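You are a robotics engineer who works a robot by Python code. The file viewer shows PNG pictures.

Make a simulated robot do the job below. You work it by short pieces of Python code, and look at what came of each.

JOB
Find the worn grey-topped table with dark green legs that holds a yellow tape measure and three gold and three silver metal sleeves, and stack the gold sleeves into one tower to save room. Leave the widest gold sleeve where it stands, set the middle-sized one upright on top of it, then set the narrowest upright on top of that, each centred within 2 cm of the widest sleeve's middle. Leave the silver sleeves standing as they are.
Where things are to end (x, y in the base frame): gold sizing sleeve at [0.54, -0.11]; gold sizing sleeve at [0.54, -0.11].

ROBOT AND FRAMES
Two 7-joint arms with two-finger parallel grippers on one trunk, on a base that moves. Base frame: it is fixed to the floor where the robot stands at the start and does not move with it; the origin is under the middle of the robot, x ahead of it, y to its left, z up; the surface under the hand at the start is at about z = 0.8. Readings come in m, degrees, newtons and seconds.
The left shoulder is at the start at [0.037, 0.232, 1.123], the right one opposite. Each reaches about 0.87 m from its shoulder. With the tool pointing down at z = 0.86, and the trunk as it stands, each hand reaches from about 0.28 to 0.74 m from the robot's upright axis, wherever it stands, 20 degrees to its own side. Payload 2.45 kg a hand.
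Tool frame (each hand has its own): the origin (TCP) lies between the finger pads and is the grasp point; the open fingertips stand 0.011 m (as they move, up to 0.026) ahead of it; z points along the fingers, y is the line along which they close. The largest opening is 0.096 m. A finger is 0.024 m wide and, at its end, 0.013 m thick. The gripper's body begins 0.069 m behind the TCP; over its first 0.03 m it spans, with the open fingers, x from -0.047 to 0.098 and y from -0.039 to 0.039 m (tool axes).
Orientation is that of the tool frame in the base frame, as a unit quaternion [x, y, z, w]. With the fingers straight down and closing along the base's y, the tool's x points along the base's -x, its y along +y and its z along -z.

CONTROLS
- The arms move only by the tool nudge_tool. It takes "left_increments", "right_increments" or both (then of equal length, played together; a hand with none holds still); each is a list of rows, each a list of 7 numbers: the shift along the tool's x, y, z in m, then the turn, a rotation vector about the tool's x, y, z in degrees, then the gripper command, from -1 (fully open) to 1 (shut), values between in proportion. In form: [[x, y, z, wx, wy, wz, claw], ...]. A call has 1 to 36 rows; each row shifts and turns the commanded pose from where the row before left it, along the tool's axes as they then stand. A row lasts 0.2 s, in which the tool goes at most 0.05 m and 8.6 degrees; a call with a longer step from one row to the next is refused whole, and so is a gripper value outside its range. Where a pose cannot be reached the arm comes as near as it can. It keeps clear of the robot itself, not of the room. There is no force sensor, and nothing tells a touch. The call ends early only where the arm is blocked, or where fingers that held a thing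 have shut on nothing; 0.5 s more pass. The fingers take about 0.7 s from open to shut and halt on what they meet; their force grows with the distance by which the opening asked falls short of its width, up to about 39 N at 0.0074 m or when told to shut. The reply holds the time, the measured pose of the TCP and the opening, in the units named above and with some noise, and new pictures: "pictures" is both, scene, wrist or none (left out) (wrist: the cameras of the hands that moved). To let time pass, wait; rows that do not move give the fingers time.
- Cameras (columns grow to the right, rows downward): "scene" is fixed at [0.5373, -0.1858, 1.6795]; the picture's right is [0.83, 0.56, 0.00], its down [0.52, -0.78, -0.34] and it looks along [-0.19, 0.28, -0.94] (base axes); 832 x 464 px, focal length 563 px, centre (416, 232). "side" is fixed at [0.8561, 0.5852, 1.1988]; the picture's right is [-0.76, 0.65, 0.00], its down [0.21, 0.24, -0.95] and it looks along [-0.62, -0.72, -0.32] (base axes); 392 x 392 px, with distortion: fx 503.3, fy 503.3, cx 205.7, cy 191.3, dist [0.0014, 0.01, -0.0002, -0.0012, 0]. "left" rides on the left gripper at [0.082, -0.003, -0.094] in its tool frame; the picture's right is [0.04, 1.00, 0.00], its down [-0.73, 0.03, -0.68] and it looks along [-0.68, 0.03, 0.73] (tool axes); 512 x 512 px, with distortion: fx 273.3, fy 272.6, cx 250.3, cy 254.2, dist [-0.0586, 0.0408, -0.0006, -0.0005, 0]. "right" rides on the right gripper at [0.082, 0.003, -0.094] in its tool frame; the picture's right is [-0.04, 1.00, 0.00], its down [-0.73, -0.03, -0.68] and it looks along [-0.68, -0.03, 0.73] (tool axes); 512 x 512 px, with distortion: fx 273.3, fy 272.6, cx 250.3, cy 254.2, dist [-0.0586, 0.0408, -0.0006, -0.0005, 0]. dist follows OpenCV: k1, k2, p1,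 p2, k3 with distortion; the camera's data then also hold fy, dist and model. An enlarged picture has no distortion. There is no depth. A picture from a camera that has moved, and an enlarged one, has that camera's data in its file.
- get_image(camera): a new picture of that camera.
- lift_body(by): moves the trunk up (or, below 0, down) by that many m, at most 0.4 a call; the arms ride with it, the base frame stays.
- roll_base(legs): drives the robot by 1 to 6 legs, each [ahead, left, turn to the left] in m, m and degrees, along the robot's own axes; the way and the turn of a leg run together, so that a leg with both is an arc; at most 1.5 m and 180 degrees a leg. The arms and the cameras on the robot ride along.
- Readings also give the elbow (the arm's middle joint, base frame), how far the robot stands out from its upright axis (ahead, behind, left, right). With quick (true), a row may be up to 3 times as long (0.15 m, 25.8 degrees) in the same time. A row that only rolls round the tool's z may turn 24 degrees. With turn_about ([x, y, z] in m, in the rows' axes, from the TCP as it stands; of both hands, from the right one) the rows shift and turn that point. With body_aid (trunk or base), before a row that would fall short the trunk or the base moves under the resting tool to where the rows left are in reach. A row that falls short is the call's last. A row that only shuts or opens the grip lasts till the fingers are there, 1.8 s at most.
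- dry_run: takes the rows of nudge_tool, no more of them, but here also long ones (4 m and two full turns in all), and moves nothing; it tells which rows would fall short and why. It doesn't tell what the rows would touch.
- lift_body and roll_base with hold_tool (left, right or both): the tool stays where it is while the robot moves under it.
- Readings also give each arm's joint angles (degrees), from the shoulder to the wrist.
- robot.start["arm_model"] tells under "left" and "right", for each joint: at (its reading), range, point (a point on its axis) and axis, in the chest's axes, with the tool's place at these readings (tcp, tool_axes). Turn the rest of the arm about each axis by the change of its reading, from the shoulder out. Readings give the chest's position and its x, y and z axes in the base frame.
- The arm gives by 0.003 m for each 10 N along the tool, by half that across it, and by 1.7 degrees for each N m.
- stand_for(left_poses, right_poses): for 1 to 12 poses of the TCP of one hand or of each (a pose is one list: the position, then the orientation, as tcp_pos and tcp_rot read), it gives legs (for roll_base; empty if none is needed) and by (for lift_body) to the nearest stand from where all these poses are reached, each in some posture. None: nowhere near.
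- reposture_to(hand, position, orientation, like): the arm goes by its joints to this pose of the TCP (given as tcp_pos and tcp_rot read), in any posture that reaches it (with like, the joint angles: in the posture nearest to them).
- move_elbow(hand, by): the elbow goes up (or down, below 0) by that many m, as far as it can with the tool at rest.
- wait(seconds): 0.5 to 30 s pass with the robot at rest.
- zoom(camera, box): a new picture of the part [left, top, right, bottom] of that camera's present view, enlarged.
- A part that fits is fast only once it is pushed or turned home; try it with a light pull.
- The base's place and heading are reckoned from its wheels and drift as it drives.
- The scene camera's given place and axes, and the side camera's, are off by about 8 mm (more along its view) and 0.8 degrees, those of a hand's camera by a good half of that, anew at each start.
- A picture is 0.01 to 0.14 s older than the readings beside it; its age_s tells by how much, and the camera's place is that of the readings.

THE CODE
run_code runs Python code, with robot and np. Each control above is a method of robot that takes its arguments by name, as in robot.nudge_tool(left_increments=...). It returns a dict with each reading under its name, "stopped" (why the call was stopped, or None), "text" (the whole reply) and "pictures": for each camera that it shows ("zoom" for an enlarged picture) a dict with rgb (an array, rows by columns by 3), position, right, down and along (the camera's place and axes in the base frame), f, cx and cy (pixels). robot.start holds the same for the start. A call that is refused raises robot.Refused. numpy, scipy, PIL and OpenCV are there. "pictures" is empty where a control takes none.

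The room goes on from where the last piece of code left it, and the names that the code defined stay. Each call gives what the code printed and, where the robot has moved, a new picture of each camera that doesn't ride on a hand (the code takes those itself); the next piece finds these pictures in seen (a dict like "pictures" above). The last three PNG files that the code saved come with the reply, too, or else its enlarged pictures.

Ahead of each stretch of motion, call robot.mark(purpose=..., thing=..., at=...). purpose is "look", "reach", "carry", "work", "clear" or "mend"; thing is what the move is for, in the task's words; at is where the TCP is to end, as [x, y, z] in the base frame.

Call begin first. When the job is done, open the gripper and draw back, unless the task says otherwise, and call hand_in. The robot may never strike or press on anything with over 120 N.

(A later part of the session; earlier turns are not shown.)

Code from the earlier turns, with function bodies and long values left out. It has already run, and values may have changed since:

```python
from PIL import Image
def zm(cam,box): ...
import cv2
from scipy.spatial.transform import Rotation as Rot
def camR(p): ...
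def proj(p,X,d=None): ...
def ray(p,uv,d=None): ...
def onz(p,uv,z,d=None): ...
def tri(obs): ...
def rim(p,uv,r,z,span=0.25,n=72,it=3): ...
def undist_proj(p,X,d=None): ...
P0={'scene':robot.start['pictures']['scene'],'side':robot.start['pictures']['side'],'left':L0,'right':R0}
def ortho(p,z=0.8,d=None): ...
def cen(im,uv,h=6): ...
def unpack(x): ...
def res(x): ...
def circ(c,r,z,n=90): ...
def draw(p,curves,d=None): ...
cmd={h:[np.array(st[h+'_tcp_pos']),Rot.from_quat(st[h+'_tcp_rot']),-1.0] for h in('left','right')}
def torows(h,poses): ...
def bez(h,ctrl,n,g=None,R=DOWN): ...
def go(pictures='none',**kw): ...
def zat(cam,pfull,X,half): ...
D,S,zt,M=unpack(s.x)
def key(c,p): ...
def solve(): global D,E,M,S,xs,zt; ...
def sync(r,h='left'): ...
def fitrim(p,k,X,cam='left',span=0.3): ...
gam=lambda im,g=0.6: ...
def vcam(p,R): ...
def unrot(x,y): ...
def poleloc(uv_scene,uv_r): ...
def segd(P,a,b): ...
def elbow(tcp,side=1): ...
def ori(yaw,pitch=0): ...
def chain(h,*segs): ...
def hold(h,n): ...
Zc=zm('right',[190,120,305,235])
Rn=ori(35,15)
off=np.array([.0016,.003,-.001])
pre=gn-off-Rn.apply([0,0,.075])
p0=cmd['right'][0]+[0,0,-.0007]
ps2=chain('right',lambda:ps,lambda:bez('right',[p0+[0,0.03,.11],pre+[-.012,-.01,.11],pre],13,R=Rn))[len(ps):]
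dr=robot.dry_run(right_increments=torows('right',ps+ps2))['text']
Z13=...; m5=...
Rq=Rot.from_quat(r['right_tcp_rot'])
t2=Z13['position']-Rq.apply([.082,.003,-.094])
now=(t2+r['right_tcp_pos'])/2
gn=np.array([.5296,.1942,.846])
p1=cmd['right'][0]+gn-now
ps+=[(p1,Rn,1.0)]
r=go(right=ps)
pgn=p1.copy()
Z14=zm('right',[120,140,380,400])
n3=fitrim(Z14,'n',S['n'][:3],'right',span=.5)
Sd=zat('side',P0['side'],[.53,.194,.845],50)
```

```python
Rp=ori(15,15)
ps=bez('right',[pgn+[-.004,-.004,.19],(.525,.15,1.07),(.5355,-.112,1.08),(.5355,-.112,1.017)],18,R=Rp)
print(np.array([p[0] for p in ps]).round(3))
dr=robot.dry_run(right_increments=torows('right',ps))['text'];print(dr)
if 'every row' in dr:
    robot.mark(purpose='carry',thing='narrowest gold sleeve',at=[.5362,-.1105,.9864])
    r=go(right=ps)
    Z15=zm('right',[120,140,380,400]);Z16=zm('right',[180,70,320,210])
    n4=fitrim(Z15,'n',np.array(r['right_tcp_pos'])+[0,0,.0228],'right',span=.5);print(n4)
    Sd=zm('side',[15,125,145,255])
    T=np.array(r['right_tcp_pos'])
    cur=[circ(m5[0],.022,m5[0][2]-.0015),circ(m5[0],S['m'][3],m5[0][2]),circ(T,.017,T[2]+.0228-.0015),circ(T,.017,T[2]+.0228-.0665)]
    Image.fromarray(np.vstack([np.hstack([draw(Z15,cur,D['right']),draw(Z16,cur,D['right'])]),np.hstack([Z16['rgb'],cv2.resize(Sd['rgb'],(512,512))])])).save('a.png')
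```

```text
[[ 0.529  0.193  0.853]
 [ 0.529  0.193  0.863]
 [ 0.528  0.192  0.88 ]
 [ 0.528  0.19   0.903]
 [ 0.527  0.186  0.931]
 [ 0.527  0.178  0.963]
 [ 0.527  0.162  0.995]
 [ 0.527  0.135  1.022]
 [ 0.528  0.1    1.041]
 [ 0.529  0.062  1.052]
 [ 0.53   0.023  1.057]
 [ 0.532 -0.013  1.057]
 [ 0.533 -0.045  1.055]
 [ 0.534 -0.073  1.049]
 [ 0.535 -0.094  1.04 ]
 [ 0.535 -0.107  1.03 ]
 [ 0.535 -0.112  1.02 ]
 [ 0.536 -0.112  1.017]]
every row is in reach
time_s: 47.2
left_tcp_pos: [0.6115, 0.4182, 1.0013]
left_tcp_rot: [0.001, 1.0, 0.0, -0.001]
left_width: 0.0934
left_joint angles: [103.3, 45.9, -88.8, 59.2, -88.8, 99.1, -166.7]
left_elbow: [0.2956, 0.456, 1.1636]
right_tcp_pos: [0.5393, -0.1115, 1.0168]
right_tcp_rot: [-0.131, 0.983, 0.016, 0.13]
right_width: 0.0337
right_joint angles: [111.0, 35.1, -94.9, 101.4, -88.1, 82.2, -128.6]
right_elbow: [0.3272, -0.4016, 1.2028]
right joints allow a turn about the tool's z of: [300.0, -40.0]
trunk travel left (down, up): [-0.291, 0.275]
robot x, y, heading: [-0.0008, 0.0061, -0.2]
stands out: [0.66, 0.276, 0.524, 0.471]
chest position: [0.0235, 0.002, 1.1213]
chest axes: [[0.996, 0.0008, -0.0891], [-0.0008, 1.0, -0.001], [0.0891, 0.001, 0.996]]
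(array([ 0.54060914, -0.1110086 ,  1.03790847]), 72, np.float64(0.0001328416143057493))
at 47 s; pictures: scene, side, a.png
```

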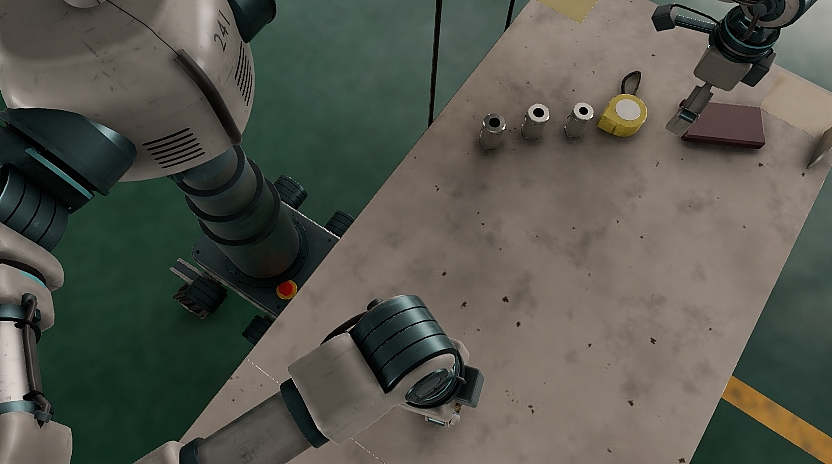

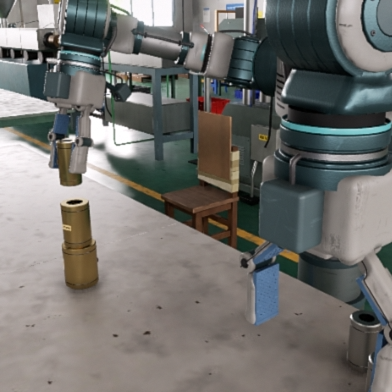

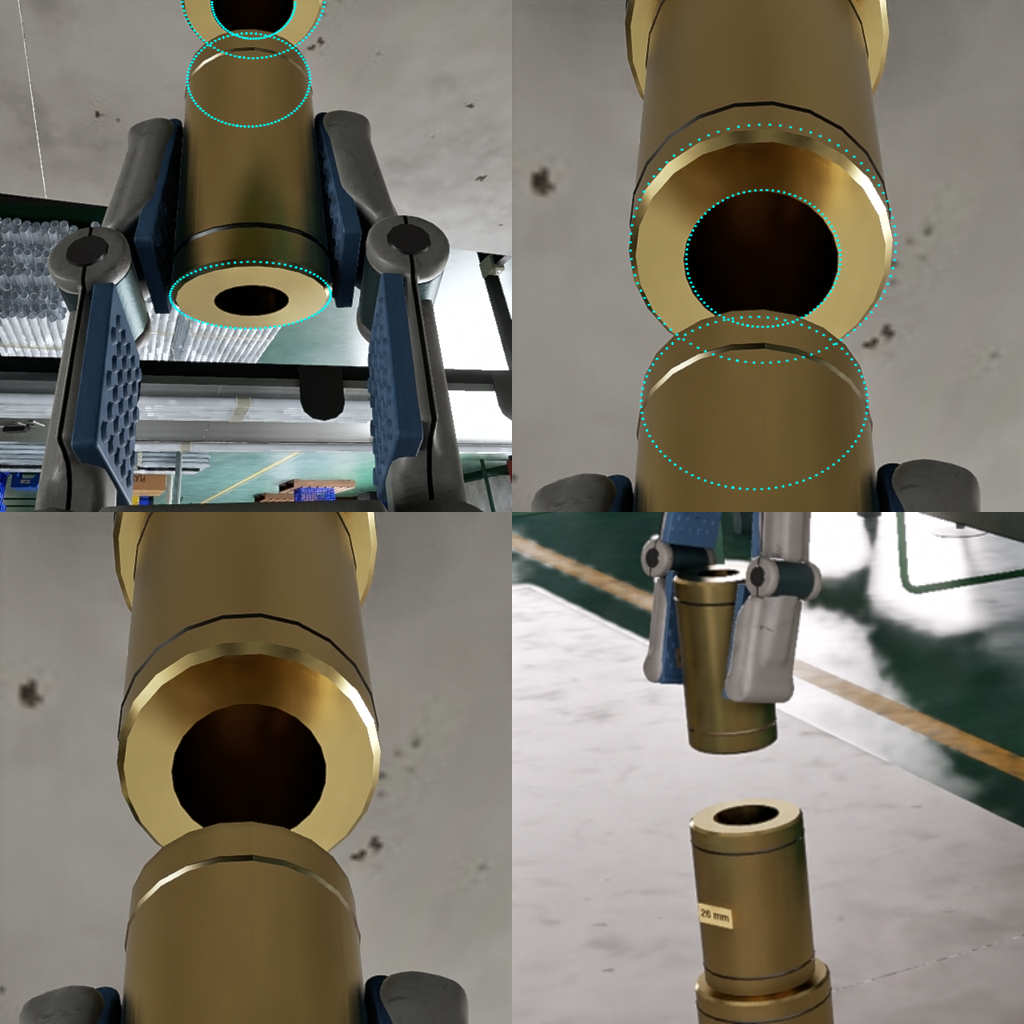

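```python
dz=((Z15['position'][2]-1.0576)+(T[2]-.9862))/2;print(dz)
p1=cmd['right'][0]+[-.0024,.0007,-dz-.001]
robot.mark(purpose='carry',thing='narrowest gold sleeve',at=[.5365,-.1107,.986])
r=go(right=bez('right',[p1+[0,0,.015],p1],6,R=Rp))
Sd=zm('side',[42,170,107,235]);Zc=zm('right',[190,115,305,230])
Image.fromarray(np.hstack([cv2.resize(Zc['rgb'],(780,780),interpolation=cv2.INTER_CUBIC),cv2.resize(Sd['rgb'],(780,780),interpolation=cv2.INTER_CUBIC)])).save('a.png')
```

```text
0.02959999999999996
time_s: 48.8
left_tcp_pos: [0.6112, 0.4182, 1.0014]
left_tcp_rot: [0.001, 1.0, 0.0, -0.001]
left_width: 0.0934
left_joint angles: [103.3, 45.9, -88.8, 59.2, -88.8, 99.1, -166.7]
left_elbow: [0.293, 0.4583, 1.1612]
right_tcp_pos: [0.5331, -0.1098, 0.9876]
right_tcp_rot: [-0.131, 0.983, 0.016, 0.13]
right_width: 0.0337
right_joint angles: [108.4, 35.6, -96.2, 103.7, -91.1, 79.9, -126.5]
right_elbow: [0.3291, -0.406, 1.1931]
right joints allow a turn about the tool's z of: [300.0, -40.0]
trunk travel left (down, up): [-0.291, 0.275]
robot x, y, heading: [-0.0008, 0.006, -0.1]
stands out: [0.66, 0.276, 0.524, 0.473]
chest position: [0.0232, 0.0021, 1.1213]
chest axes: [[0.996, 0.0008, -0.0888], [-0.0009, 1.0, -0.0011], [0.0888, 0.0012, 0.996]]
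at 49 s; pictures: scene, side, a.png
```

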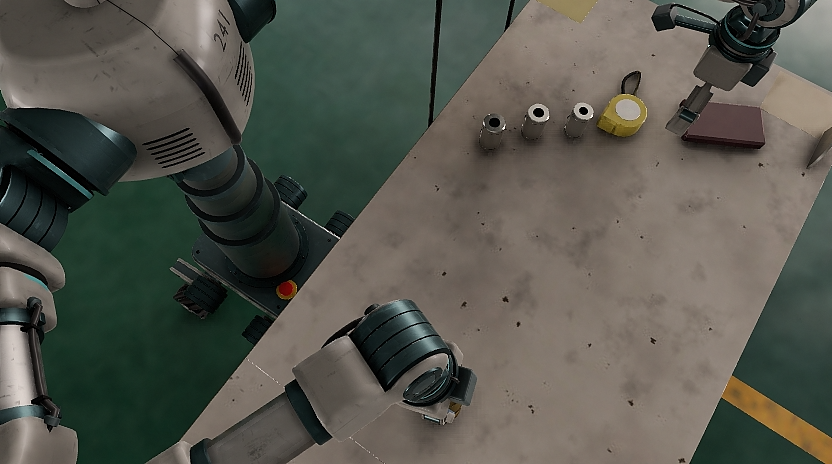

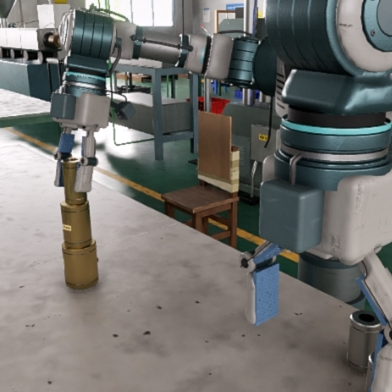

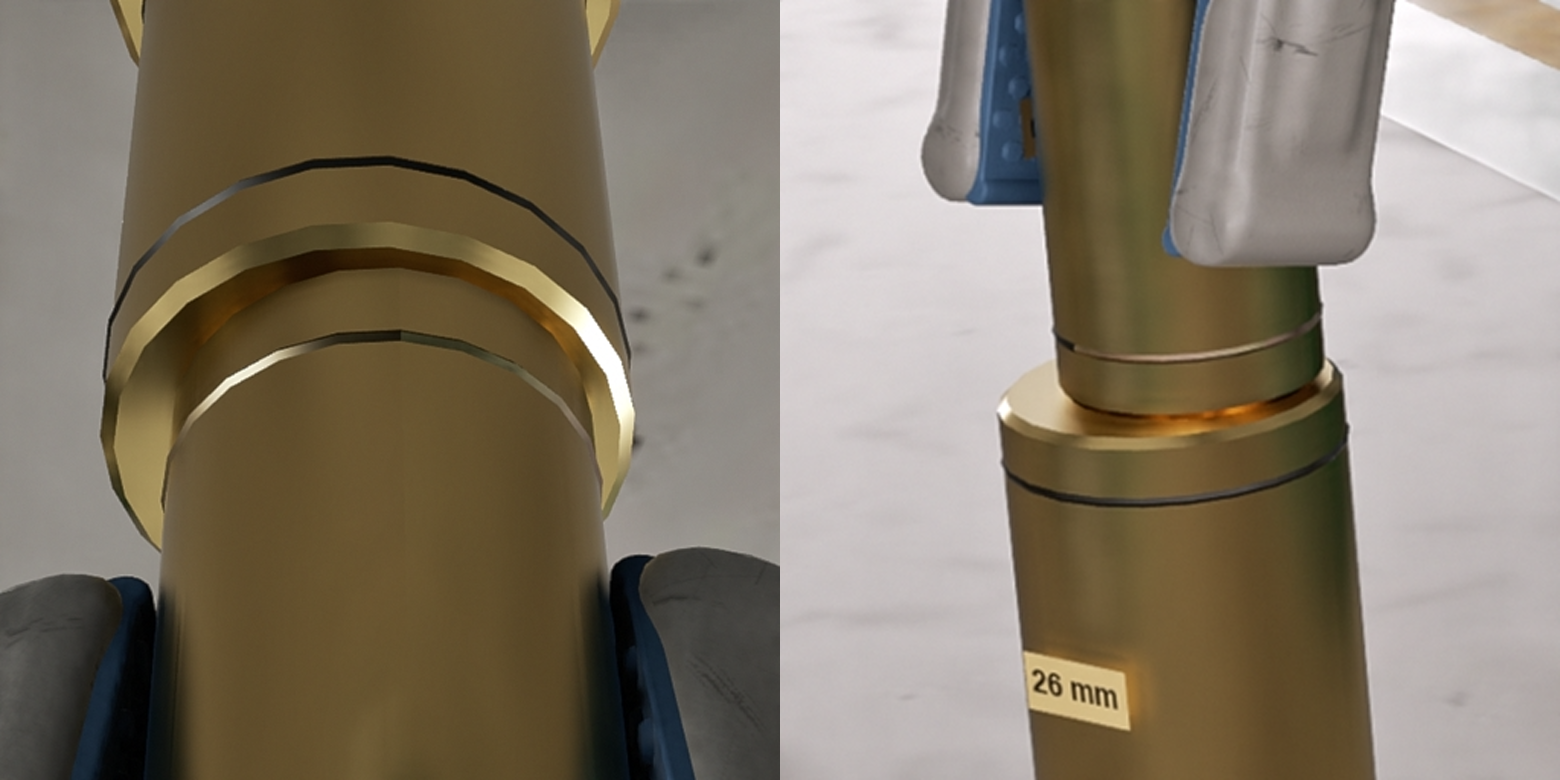

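```python
p1=cmd['right'][0]+[.0018,-.0007,-.0003];p2=p1+[0,0,-.0014]
r=go(right=[(p1,Rp,1.0),(p2,Rp,1.0)])
Sd=zm('side',[42,170,107,235]);Zc=zm('right',[190,115,305,230])
Image.fromarray(np.hstack([cv2.resize(Zc['rgb'],(780,780),interpolation=cv2.INTER_CUBIC),cv2.resize(Sd['rgb'],(780,780),interpolation=cv2.INTER_CUBIC)])).save('a.png')
```

```text
time_s: 49.5
left_tcp_pos: [0.6111, 0.4185, 1.0013]
left_tcp_rot: [0.001, 1.0, 0.0, -0.001]
left_width: 0.0934
left_joint angles: [103.2, 45.9, -88.8, 59.1, -88.8, 99.1, -166.7]
left_elbow: [0.293, 0.4583, 1.1612]
right_tcp_pos: [0.5352, -0.11, 0.9875]
right_tcp_rot: [-0.131, 0.983, 0.017, 0.131]
right_width: 0.0337
right_joint angles: [108.3, 35.5, -96.2, 103.3, -91.2, 79.8, -126.8]
right_elbow: [0.3291, -0.406, 1.1931]
right joints allow a turn about the tool's z of: [300.0, -40.0]
trunk travel left (down, up): [-0.291, 0.275]
robot x, y, heading: [-0.0008, 0.006, -0.1]
stands out: [0.659, 0.276, 0.524, 0.473]
chest position: [0.0229, 0.0031, 1.1234]
chest axes: [[0.9961, 0.0008, -0.0885], [-0.0009, 1.0, -0.0014], [0.0885, 0.0015, 0.9961]]
at 50 s; pictures: scene, side, a.png
```

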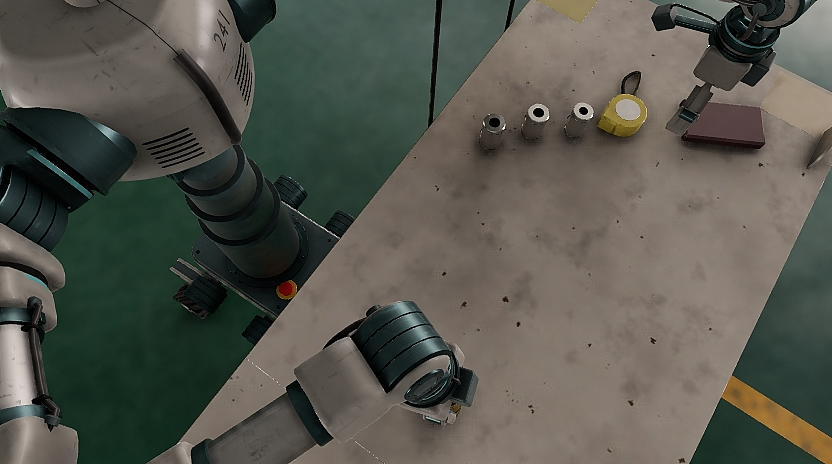

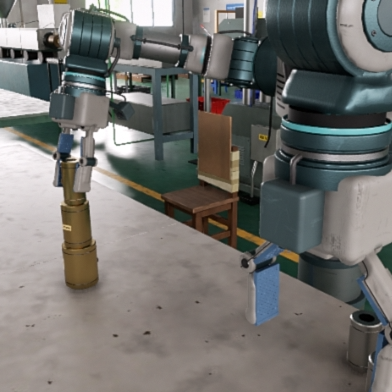

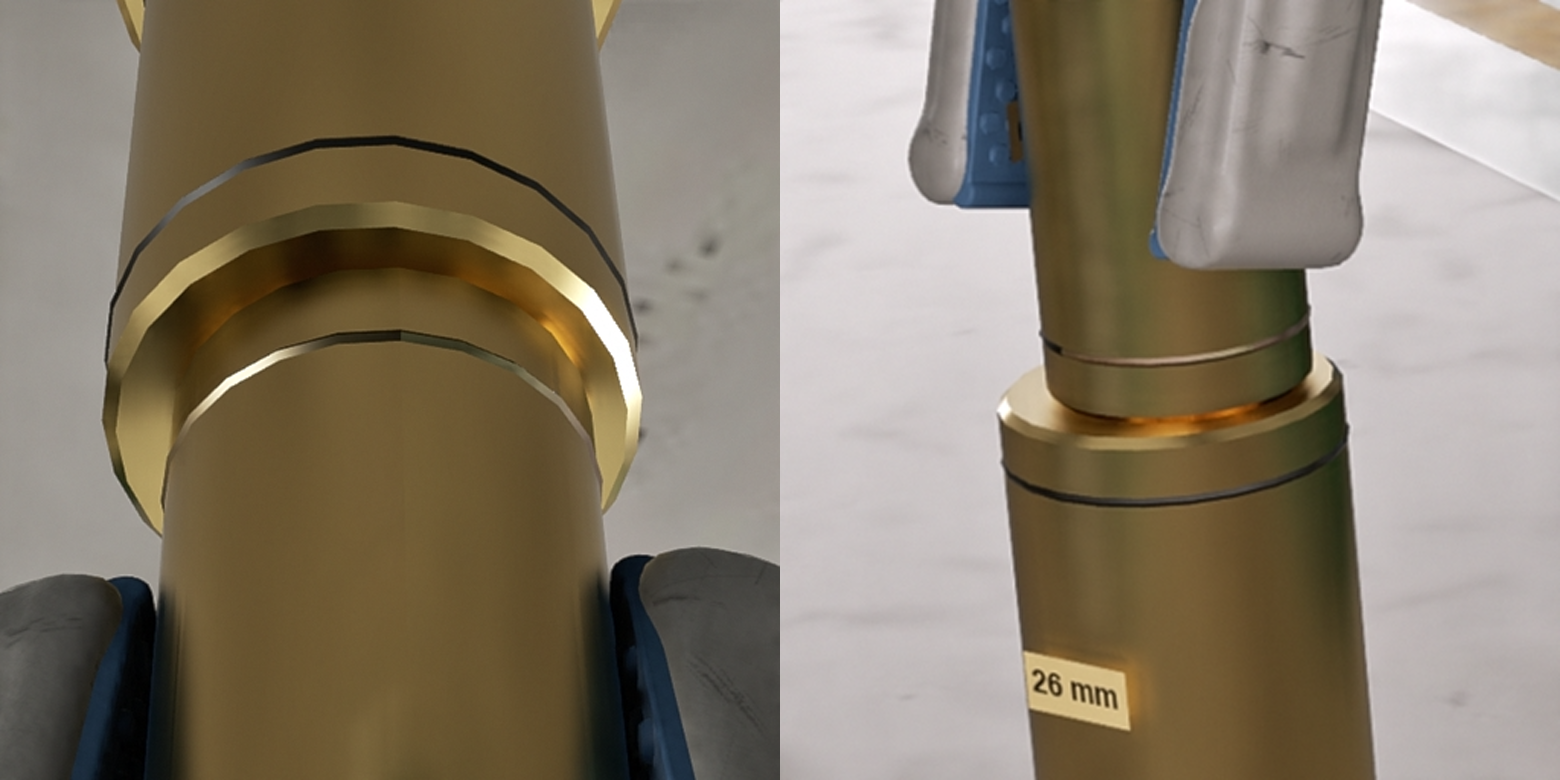

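```python
p0=cmd['right'][0].copy()
ps=chain('right',lambda:[(p0,Rp,0.33),(p0,Rp,0.1),(p0,Rp,-0.4),(p0,Rp,-0.8)],lambda:bez('right',[p0-Rp.apply([0,0,.08]),p0-Rp.apply([0,0,.12]),(.43,-.19,1.10)],9,g=-1,R=Rp))
dr=robot.dry_run(right_increments=torows('right',ps))['text'];print(dr)
if 'every row' in dr:
    robot.mark(purpose='clear',thing='narrowest gold sleeve',at=[.43,-.19,1.10])
    r=go(right=ps)
    Sd=zm('side',[5,145,155,295]);Sc=zm('scene',[400,360,490,450]);So=zm('scene',[420,0,832,230])
    for k,rr_,z in(('n',None,1.009),):
        pts,C,r_=rim(Sc,proj(Sc,[.5362,-.1105,z],D['scene'])[0],.0077,z,span=.5,it=4);print(onz(Sc,proj(Sc,C),z,D['scene']),S['w'])
    Image.fromarray(cv2.resize(Sd['rgb'],(700,700))).save('a.png');Image.fromarray(Sc['rgb']).save('b.png');Image.fromarray(So['rgb']).save('c.png')
```

```text
every row is in reach
time_s: 54.3
left_tcp_pos: [0.6111, 0.4178, 1.0015]
left_tcp_rot: [0.001, 1.0, 0.0, -0.001]
left_width: 0.0934
left_joint angles: [103.2, 45.7, -88.8, 58.9, -88.8, 99.0, -166.9]
left_elbow: [0.293, 0.4583, 1.1612]
right_tcp_pos: [0.431, -0.1853, 1.098]
right_tcp_rot: [-0.131, 0.983, 0.016, 0.13]
right_width: 0.0932
right_joint angles: [120.6, 52.2, -87.4, 120.4, -77.0, 92.7, -125.5]
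right_elbow: [0.2482, -0.4803, 1.2271]
right joints allow a turn about the tool's z of: [300.0, -40.0]
trunk travel left (down, up): [-0.291, 0.275]
robot x, y, heading: [-0.0008, 0.0061, -0.2]
stands out: [0.659, 0.276, 0.523, 0.55]
chest position: [0.0224, 0.0016, 1.1227]
chest axes: [[0.9961, 0.0008, -0.0878], [-0.0009, 1.0, -0.0007], [0.0878, 0.0007, 0.9961]]
[[ 0.53619251 -0.10870639  1.009     ]] [ 0.53684393 -0.11047455  0.87194038  0.01771425]
at 54 s; pictures: scene, side, a.png, b.png, c.png
```

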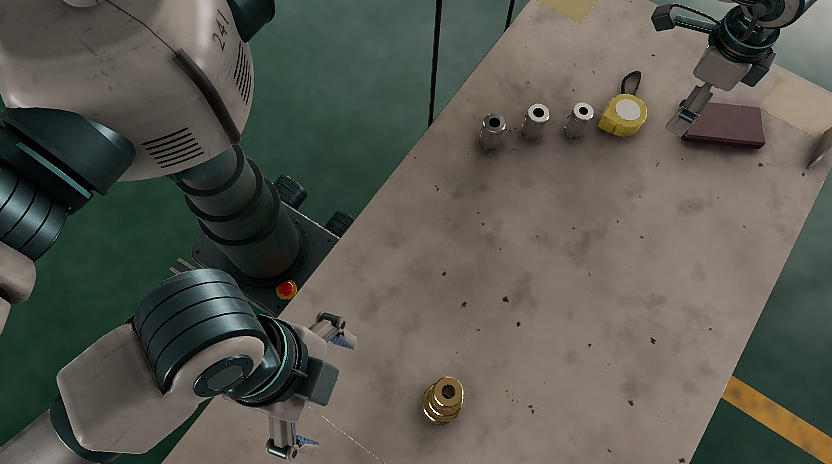

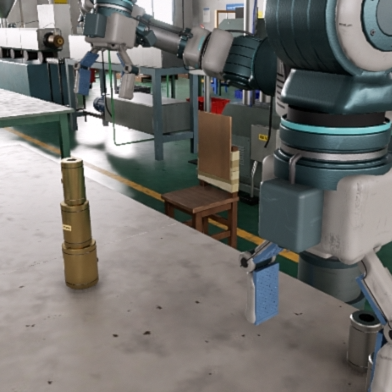

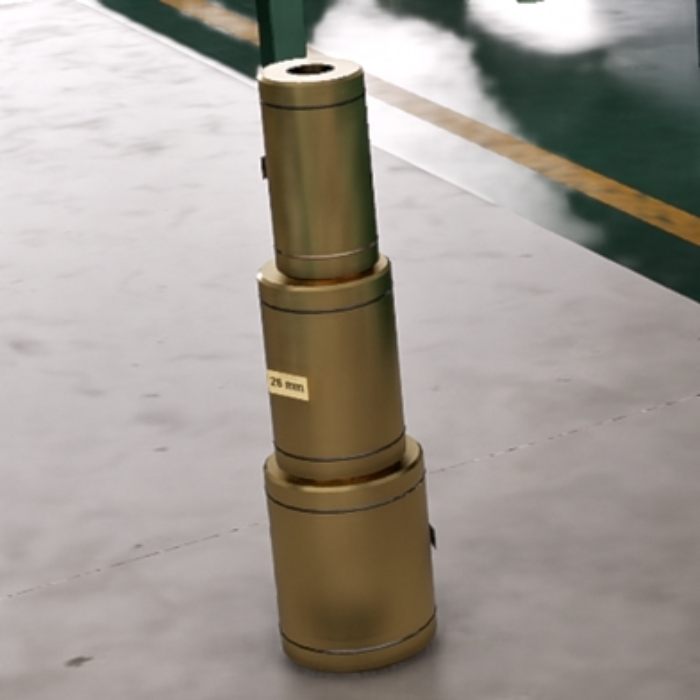

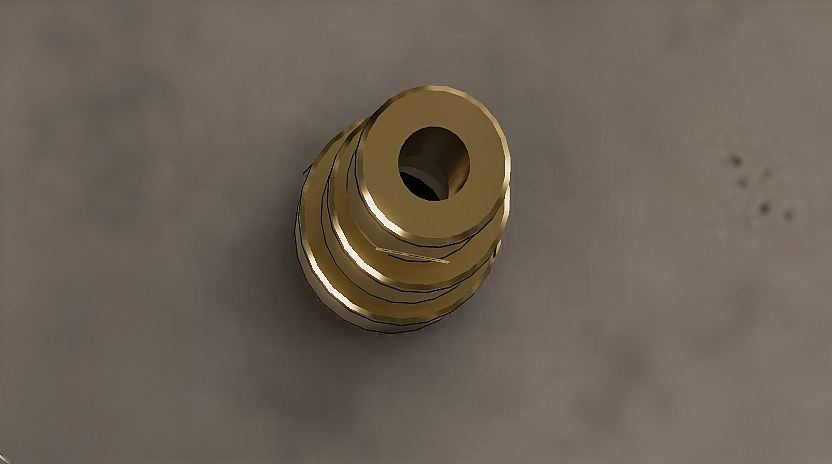

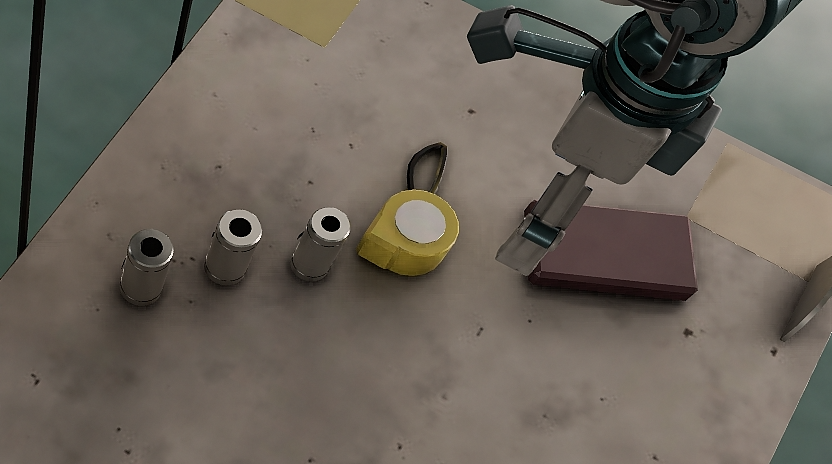

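Request:
hand_in()

```text
Handed in.
```

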